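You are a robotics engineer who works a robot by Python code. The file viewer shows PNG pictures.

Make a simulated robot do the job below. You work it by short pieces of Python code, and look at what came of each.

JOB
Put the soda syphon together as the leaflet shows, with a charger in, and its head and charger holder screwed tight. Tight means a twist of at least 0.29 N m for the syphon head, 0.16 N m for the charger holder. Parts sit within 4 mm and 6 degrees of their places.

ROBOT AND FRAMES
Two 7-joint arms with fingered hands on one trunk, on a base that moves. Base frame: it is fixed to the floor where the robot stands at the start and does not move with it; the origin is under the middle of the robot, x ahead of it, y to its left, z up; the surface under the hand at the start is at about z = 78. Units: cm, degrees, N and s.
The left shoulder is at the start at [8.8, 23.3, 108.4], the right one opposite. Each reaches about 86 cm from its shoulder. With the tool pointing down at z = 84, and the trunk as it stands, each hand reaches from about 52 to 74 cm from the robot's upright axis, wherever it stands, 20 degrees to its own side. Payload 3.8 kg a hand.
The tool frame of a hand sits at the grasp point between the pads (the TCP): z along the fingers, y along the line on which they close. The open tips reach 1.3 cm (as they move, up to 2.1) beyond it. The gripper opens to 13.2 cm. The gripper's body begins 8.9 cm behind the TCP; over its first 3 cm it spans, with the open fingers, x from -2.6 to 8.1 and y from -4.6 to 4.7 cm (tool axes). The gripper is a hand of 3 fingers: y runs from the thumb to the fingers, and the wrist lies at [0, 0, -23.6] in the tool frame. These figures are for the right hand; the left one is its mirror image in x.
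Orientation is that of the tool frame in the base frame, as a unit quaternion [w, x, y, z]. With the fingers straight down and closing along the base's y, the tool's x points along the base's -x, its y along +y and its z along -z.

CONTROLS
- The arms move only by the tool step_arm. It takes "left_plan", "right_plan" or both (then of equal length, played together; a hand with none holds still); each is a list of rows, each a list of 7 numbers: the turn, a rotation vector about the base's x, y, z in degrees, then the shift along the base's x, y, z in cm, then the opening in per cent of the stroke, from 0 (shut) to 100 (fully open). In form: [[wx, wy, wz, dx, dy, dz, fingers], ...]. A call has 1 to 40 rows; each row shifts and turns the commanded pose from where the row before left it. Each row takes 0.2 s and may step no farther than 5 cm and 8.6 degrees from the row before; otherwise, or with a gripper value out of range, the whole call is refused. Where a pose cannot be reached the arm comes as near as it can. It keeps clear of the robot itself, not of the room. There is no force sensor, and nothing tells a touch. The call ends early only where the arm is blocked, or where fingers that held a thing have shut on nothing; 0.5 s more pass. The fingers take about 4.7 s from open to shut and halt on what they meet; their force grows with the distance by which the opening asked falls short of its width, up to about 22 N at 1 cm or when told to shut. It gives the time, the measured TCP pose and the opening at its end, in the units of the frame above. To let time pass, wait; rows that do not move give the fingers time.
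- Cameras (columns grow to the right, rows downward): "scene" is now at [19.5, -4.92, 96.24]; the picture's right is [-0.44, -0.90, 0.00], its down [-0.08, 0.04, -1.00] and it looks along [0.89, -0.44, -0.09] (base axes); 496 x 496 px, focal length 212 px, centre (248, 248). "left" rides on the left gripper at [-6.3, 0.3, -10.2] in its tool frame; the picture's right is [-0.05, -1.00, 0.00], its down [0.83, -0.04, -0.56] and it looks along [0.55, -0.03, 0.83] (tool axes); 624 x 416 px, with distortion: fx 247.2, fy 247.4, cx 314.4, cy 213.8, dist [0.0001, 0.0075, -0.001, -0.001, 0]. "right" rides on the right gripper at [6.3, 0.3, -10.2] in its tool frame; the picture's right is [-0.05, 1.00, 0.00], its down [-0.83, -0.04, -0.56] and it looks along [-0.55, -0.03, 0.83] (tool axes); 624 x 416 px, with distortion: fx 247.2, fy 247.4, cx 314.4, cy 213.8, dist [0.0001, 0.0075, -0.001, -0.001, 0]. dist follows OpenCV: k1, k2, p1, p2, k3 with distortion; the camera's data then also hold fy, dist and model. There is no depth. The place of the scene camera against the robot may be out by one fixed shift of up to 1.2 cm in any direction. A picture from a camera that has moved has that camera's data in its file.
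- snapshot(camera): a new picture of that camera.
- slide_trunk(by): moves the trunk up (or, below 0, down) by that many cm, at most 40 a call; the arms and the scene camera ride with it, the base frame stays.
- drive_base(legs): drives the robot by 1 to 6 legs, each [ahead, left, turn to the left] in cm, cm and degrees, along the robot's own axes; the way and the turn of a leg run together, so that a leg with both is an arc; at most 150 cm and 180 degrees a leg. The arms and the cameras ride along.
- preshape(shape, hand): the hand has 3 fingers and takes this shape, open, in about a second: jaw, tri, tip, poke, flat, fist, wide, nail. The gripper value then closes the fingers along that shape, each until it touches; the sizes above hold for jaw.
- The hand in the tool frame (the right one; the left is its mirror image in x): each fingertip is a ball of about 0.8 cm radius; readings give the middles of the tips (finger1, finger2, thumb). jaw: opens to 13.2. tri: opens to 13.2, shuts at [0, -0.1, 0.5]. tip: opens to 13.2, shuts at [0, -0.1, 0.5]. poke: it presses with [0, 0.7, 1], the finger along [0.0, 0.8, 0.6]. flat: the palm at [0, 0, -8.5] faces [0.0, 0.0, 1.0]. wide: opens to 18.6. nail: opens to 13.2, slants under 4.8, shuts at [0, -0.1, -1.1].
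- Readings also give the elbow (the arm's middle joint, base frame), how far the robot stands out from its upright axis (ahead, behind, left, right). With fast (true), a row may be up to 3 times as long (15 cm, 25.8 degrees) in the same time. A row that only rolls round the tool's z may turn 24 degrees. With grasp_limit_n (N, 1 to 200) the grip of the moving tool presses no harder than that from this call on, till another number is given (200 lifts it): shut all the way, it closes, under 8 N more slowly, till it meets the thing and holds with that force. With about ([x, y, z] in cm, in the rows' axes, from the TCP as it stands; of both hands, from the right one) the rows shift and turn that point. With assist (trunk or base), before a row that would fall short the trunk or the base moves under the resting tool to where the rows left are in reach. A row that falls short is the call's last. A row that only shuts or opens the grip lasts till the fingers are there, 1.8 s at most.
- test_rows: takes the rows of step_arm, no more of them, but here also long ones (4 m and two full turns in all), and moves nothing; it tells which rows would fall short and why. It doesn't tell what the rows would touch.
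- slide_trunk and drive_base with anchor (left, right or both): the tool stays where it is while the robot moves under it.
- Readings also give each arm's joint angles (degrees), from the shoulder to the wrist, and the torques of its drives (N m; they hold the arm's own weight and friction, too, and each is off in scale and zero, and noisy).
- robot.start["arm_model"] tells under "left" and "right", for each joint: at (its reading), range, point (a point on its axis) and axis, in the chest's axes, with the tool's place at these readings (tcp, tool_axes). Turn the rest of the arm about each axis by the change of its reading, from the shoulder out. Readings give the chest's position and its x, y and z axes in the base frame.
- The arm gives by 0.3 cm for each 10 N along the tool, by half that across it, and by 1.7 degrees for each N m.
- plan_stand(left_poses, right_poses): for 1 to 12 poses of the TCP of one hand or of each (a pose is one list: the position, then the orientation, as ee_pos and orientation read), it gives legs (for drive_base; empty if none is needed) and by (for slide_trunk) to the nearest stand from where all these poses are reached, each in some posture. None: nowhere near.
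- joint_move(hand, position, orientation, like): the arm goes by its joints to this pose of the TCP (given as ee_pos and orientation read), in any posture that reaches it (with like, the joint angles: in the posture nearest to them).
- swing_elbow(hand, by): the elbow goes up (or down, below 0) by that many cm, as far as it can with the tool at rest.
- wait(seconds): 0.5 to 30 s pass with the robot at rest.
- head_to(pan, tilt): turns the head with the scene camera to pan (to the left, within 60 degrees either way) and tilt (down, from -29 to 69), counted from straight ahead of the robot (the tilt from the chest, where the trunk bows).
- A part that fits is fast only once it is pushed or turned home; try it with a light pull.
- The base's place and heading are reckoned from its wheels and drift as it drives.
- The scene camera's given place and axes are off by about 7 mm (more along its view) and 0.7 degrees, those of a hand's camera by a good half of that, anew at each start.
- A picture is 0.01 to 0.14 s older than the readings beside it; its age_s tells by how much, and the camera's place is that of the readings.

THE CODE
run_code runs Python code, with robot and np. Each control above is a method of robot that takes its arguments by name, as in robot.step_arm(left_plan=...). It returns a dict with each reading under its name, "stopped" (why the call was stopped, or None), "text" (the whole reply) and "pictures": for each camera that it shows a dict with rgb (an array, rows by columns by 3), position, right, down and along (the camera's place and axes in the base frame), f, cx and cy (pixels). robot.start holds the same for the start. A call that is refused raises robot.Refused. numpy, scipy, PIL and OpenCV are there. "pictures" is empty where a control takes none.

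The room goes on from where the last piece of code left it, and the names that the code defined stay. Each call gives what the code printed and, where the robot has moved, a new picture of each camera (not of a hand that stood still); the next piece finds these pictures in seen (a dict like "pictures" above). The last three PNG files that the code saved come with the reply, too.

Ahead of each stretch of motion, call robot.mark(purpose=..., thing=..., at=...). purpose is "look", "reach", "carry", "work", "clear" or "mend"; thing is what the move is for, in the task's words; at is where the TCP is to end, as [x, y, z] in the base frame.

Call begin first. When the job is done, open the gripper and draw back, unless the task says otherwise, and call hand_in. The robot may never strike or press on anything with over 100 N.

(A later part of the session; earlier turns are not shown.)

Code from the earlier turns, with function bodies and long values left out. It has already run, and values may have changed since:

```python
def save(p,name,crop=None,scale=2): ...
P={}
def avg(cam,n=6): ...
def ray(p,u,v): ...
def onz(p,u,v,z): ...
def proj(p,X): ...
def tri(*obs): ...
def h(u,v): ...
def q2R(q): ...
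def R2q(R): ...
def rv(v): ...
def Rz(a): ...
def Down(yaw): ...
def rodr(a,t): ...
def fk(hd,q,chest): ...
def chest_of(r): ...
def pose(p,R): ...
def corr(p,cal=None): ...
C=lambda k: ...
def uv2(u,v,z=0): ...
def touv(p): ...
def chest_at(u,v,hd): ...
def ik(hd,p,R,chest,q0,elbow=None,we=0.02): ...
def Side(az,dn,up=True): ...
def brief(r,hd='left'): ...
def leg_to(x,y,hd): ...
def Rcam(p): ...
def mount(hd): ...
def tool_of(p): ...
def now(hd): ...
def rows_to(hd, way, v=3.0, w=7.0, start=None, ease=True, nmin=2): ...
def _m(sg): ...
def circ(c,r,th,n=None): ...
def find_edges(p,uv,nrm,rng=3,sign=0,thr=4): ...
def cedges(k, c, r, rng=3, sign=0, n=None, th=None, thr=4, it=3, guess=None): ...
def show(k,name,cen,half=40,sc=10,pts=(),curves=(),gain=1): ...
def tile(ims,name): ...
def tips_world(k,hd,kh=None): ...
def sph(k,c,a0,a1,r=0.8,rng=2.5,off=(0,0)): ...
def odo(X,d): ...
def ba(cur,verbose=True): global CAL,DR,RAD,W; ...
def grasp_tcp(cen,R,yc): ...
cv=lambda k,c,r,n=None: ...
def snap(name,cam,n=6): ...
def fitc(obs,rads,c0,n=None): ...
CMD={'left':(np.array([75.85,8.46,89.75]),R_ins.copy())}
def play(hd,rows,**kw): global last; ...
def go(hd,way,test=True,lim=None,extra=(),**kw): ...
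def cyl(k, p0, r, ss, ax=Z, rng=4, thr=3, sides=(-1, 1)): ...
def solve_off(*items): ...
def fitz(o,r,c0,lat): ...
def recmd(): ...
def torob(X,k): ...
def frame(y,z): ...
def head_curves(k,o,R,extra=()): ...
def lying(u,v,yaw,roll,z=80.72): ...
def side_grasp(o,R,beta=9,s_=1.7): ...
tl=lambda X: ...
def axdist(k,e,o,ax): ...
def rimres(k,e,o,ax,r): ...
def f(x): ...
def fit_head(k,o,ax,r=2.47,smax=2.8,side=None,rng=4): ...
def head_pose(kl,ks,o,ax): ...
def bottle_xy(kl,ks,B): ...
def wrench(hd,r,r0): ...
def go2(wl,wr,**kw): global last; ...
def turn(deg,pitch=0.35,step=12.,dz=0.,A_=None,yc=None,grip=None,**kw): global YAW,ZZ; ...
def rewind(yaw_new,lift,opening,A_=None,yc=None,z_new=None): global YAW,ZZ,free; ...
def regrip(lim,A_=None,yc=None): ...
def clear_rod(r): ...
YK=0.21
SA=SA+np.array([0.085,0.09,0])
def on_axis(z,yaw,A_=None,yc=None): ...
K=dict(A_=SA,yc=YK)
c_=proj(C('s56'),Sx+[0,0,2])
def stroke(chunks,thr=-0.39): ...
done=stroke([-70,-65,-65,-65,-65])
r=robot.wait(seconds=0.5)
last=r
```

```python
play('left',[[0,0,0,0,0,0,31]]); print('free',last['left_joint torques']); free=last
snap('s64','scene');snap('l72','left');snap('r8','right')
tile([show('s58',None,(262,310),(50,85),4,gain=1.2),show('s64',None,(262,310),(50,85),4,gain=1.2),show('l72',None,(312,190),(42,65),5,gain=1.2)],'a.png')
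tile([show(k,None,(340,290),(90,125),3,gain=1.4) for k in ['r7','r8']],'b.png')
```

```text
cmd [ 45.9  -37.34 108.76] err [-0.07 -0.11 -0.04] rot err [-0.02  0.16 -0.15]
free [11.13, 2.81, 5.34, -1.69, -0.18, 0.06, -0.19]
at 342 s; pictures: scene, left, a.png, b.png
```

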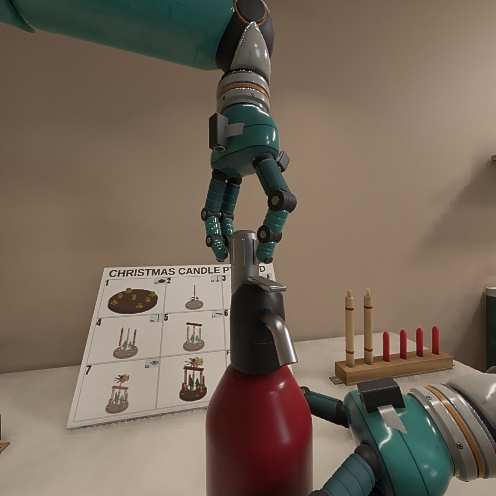

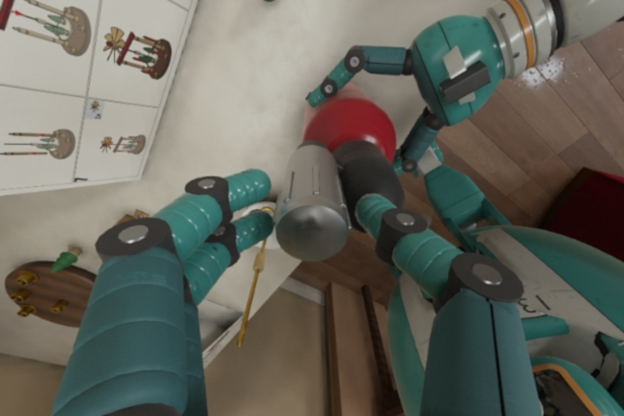

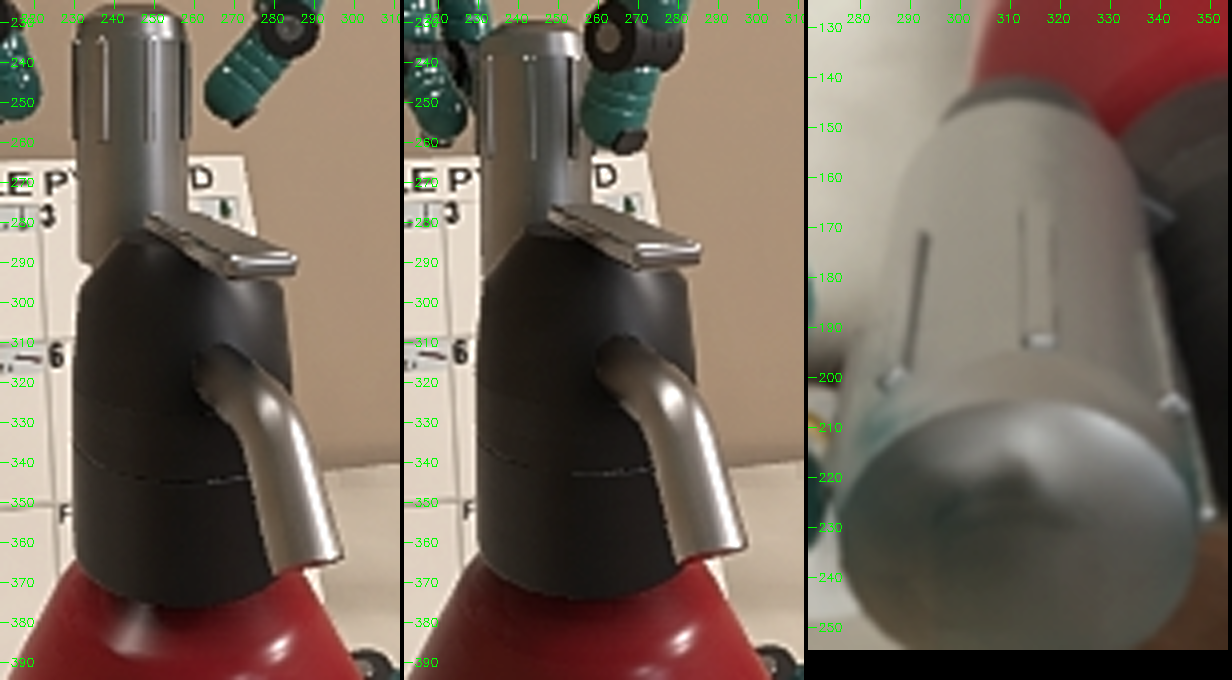

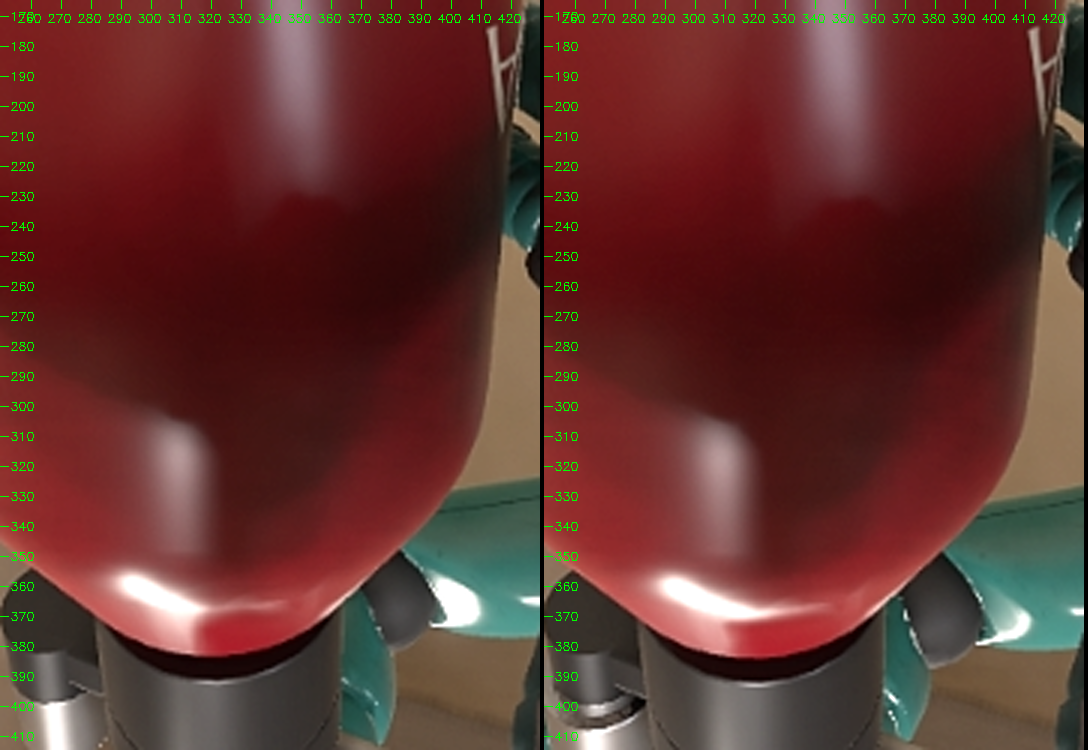

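```python
SA=SA-CMD['left'][1][:,1]*0.12; SA[2]=0; K=dict(A_=SA,yc=YK)
regrip(22,**K); snap('l73','left')
for i in range(3):
    r=turn(-4,pitch=0.2,step=2,**K)
    if r['stopped'] or r['left_joint torques'][6]<-0.57: break
r=robot.wait(seconds=0.5); last=r; print(r['left_joint torques'])
snap('s65','scene');snap('l74','left')
tile([show('s64',None,c_,(25,45),7,gain=1.2),show('s65',None,c_,(25,45),7,gain=1.2)]+[show(k,None,(312,190),(42,65),4,gain=1.2) for k in ['l73','l74']],'a.png')
```

```text
cmd [ 45.78 -37.37 108.76] err [ 0.01 -0.05  0.17] rot err [ 0.14  0.18 -0.31]
gap 2.46 [[-1.19, 2.09, 0.55], [1.21, 1.91, 0.45], [0.05, -1.94, 0.29]] [11.32, 3.09, 5.85, -1.77, -0.18, -0.11, -0.17]
cmd [ 45.79 -37.36 108.76] err [ 0.   -0.04  0.16] rot err [0.07 0.09 0.18]
yaw -78 j7 -66.0 tq [10.95, 2.64, 5.93, -1.62, -0.26, 0.06, -0.44] F [ 0.24 -0.18  0.46] gap 2.43 R tq [0.58, -0.4, 0.04]
cmd [ 45.79 -37.34 108.76] err [ 0.02 -0.07  0.19] rot err [0.32 0.02 0.19]
yaw -82 j7 -69.8 tq [11.96, 3.13, 6.43, -2.03, -0.16, -0.06, -0.5] F [ 0.54 -0.38  2.55] gap 2.43 R tq [0.53, -0.46, 0.08]
cmd [ 45.8  -37.33 108.75] err [ 0.03 -0.07  0.2 ] rot err [ 0.17 -0.16  0.46]
yaw -86 j7 -73.3 tq [11.98, 3.43, 6.46, -2.05, -0.19, -0.09, -0.56] F [ 0.96 -0.15  2.71] gap 2.43 R tq [0.5, -0.15, 0.01]
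[12.07, 3.3, 6.5, -2.03, -0.24, -0.04, -0.58]
at 347 s; pictures: scene, left, a.png
```

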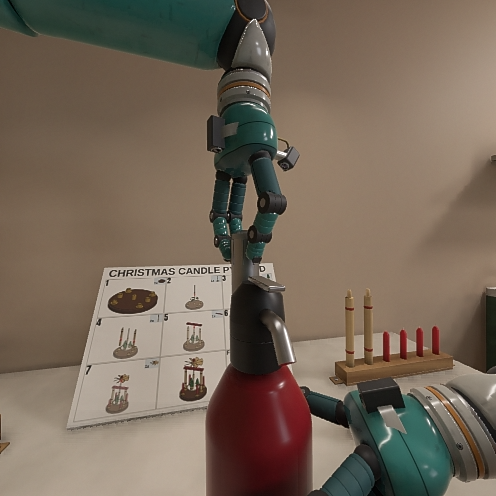

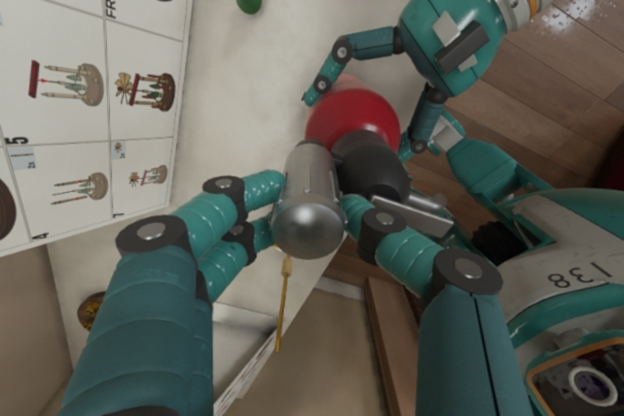

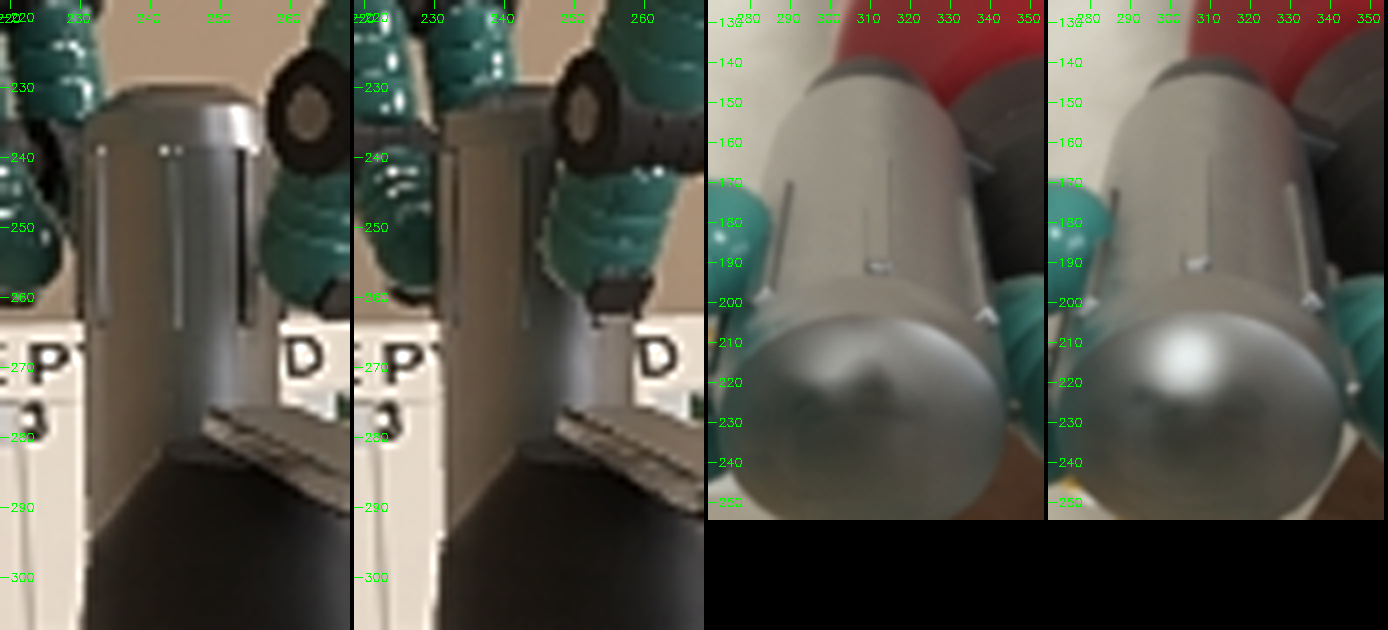

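```python
pl=CMD['left'][0].copy(); pr,Rr_=CMD['right']
robot.mark(purpose='clear',thing='soda syphon',at=[float(pl[0]+1),float(pl[1]+12),123.0])
play('left',[[0,0,0,0,0,0,42]]); print('free',last['left_joint torques'])
play('right',[[0,0,0,0,0,-0.1,0],[0,0,0,0,0,0,100]]); print(last['right_finger_gap'])
go2([(pl+[0,0,7],None,70),(np.array([pl[0]+1,pl[1]+12,123.0]),None,100)],[(pr-Rr_[:,2]*9,None,100),(pr-Rr_[:,2]*19+[0,0,4],None,100)],v=1.5)
last=robot.head_to(pan=3,tilt=17)
snap('s66','scene');snap('r9','right');snap('l75','left')
save(P['s66'],'a.png'); save(P['r9']['rgb'][::-1,::-1],'b.png'); save(P['l75'],'c.png')
```

```text
cmd [ 45.8  -37.33 108.75] err [-0.07 -0.09  0.35] rot err [ 0.25 -0.07 -0.27]
free [10.98, 3.25, 5.39, -1.75, -0.2, 0.04, -0.2]
cmd [ 41.7  -36.65  89.44] err [ 0.06  0.04 -0.08] rot err [-0.02  0.11  0.13]
13.21
left err [ 0.04 -0.11  0.11]
stopped None t 354.2 base [6.3, -16.05, -30.8] head [4.1, 0.0]
  left ee_pos [46.84, -25.44, 123.11]
  left orientation [-0.001, 0.684, 0.73, 0.002]
  left finger_gap 13.07
  left fingertips [[-1.22, 7.4, 0.5], [1.21, 7.39, 0.58], [0.06, -7.48, 0.4]]
  left joint angles [126.4, 60.5, -74.2, 94.7, -56.6, 105.6, -78.0]
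  left joint torques [8.76, 0.97, 4.61, -2.96, -0.24, 0.0, -0.24]
  left elbow [48.41, 2.82, 137.11]
right err [ 0.06  0.01 -0.09]
stopped None t 354.2 base [6.3, -16.05, -30.8] head [4.1, 0.0]
  right ee_pos [31.24, -51.67, 98.37]
  right orientation [0.539, -0.367, 0.704, 0.282]
  right finger_gap 13.21
  right fingertips [[1.15, 7.35, 0.52], [-1.24, 7.38, 0.47], [0.01, -7.41, 0.34]]
  right joint angles [26.1, 72.9, -25.9, 107.3, -33.8, 54.2, 5.5]
  right joint torques [9.18, 10.03, 6.43, 2.43, 0.73, -0.05, 0.07]
  right elbow [-11.3, -68.19, 107.94]
at 355 s; pictures: scene, right, left, a.png, b.png, c.png
```

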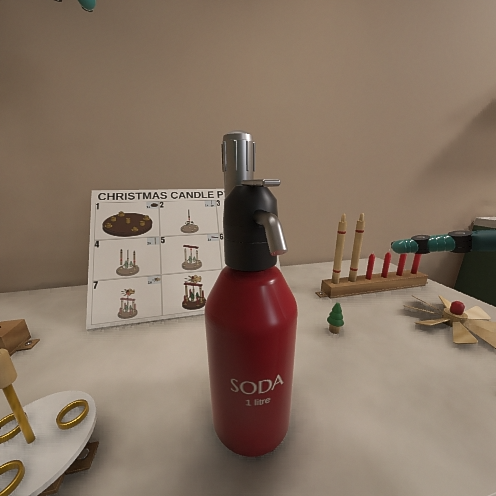

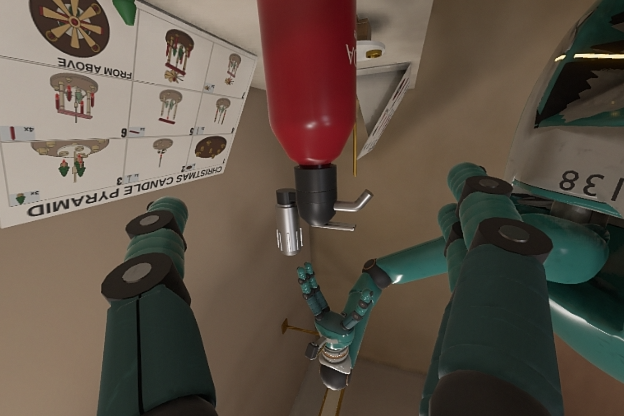

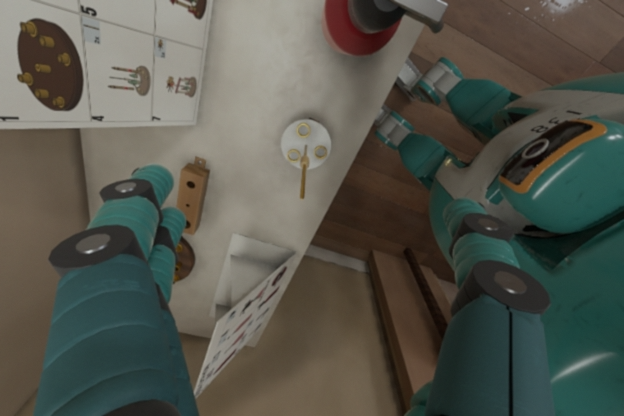

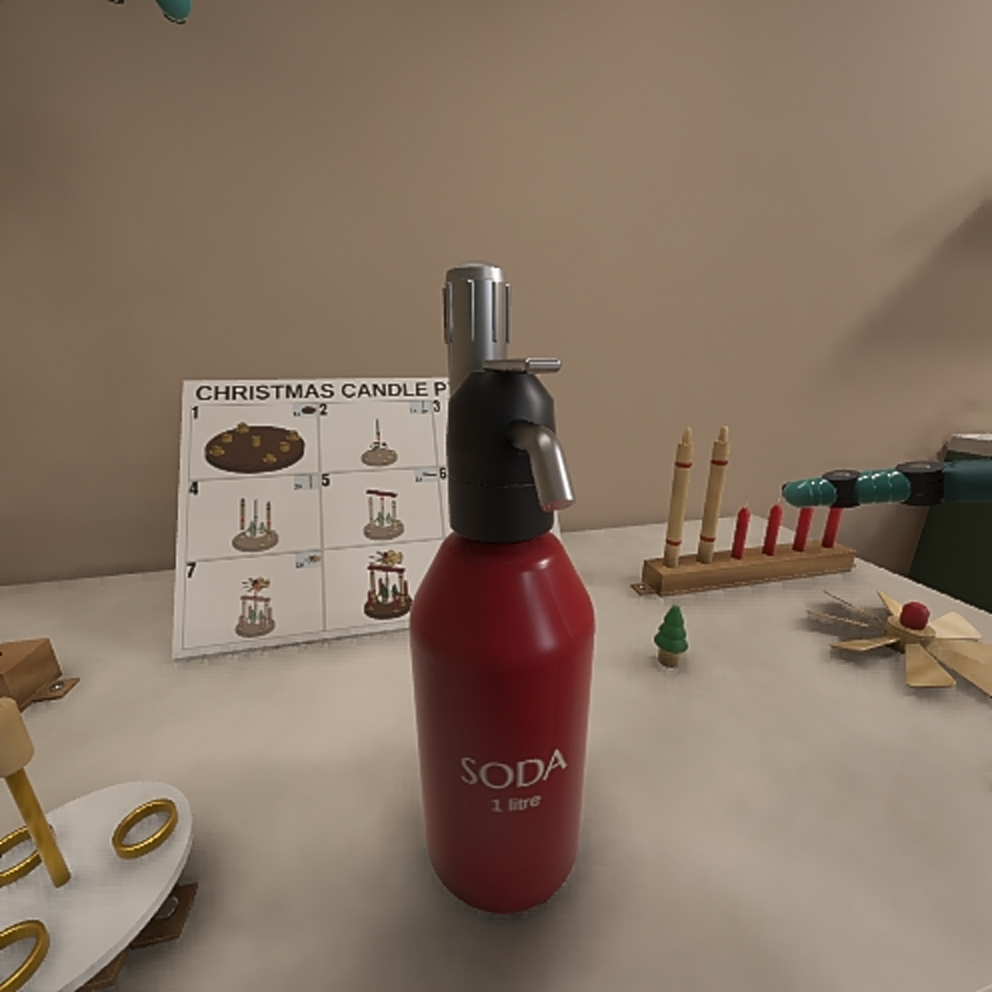

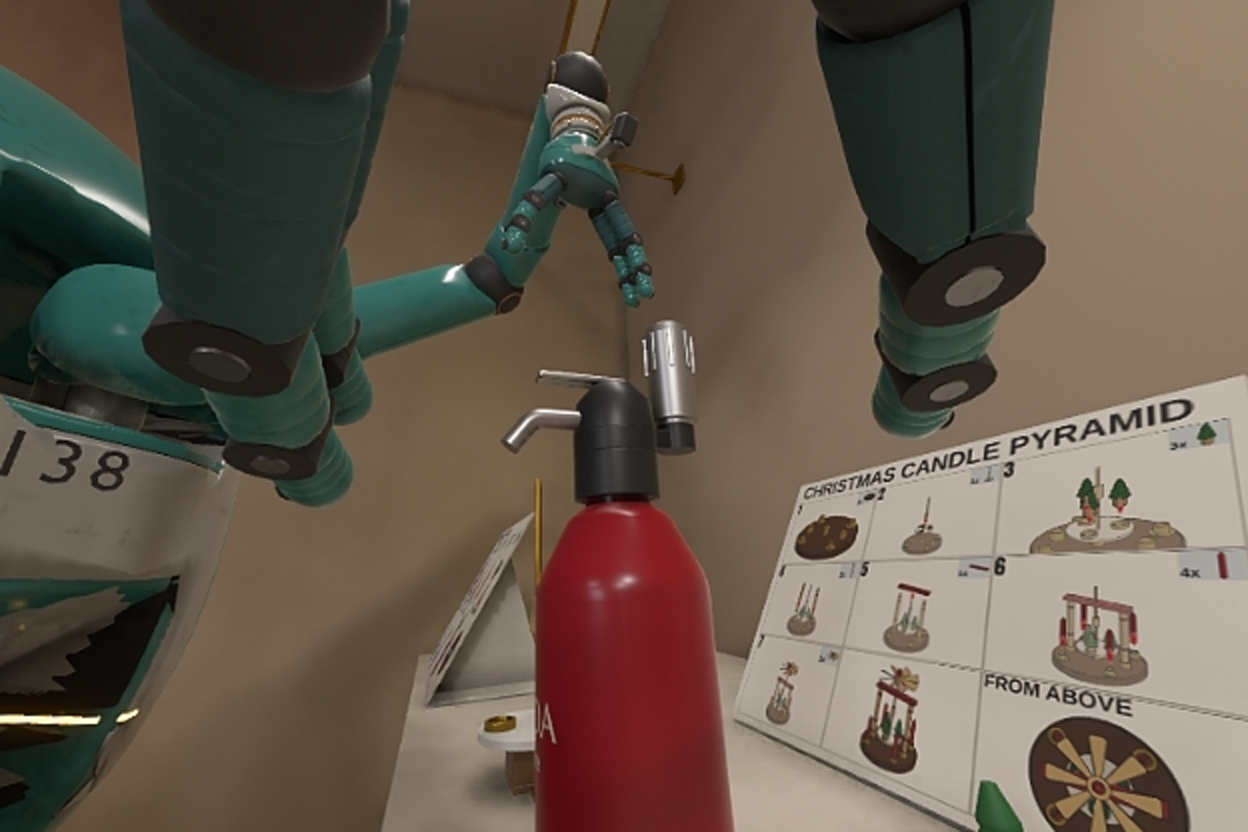

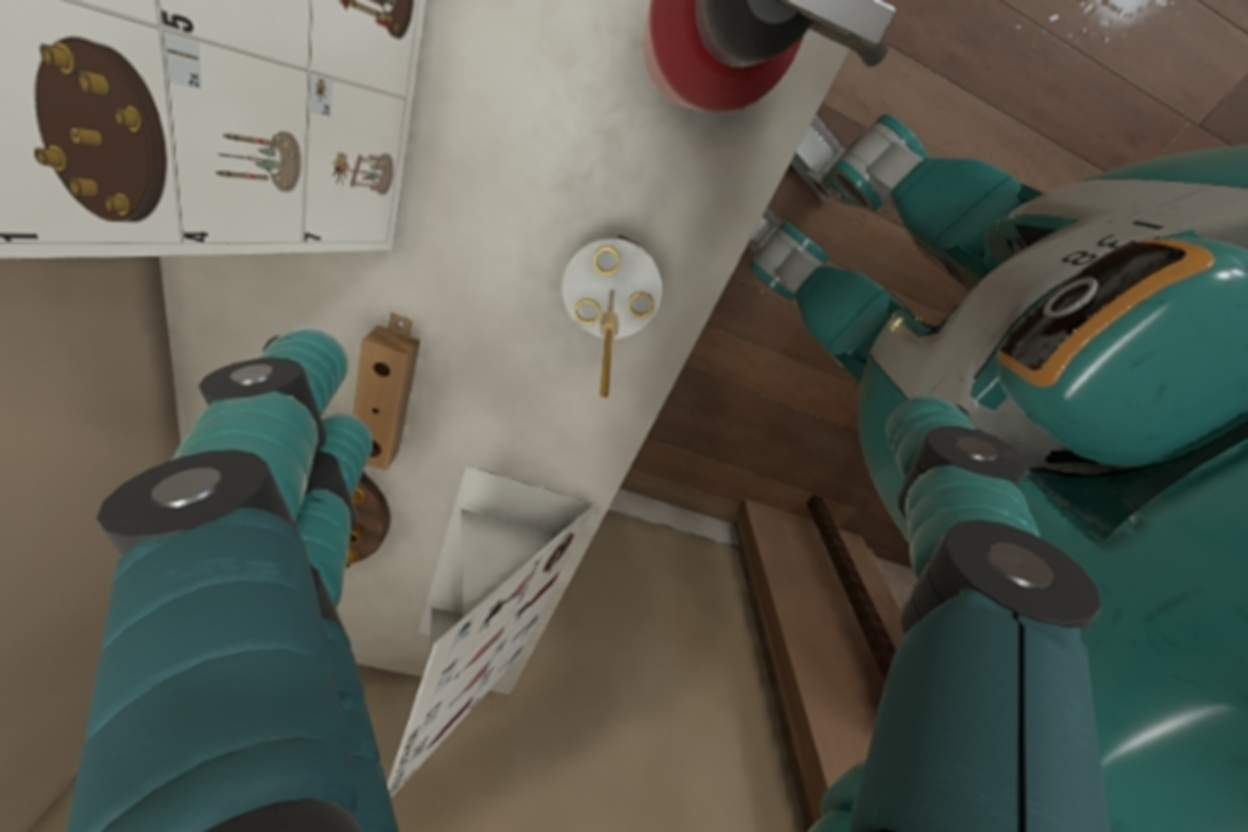

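Request:
hand_in()

```text
Handed in.
```

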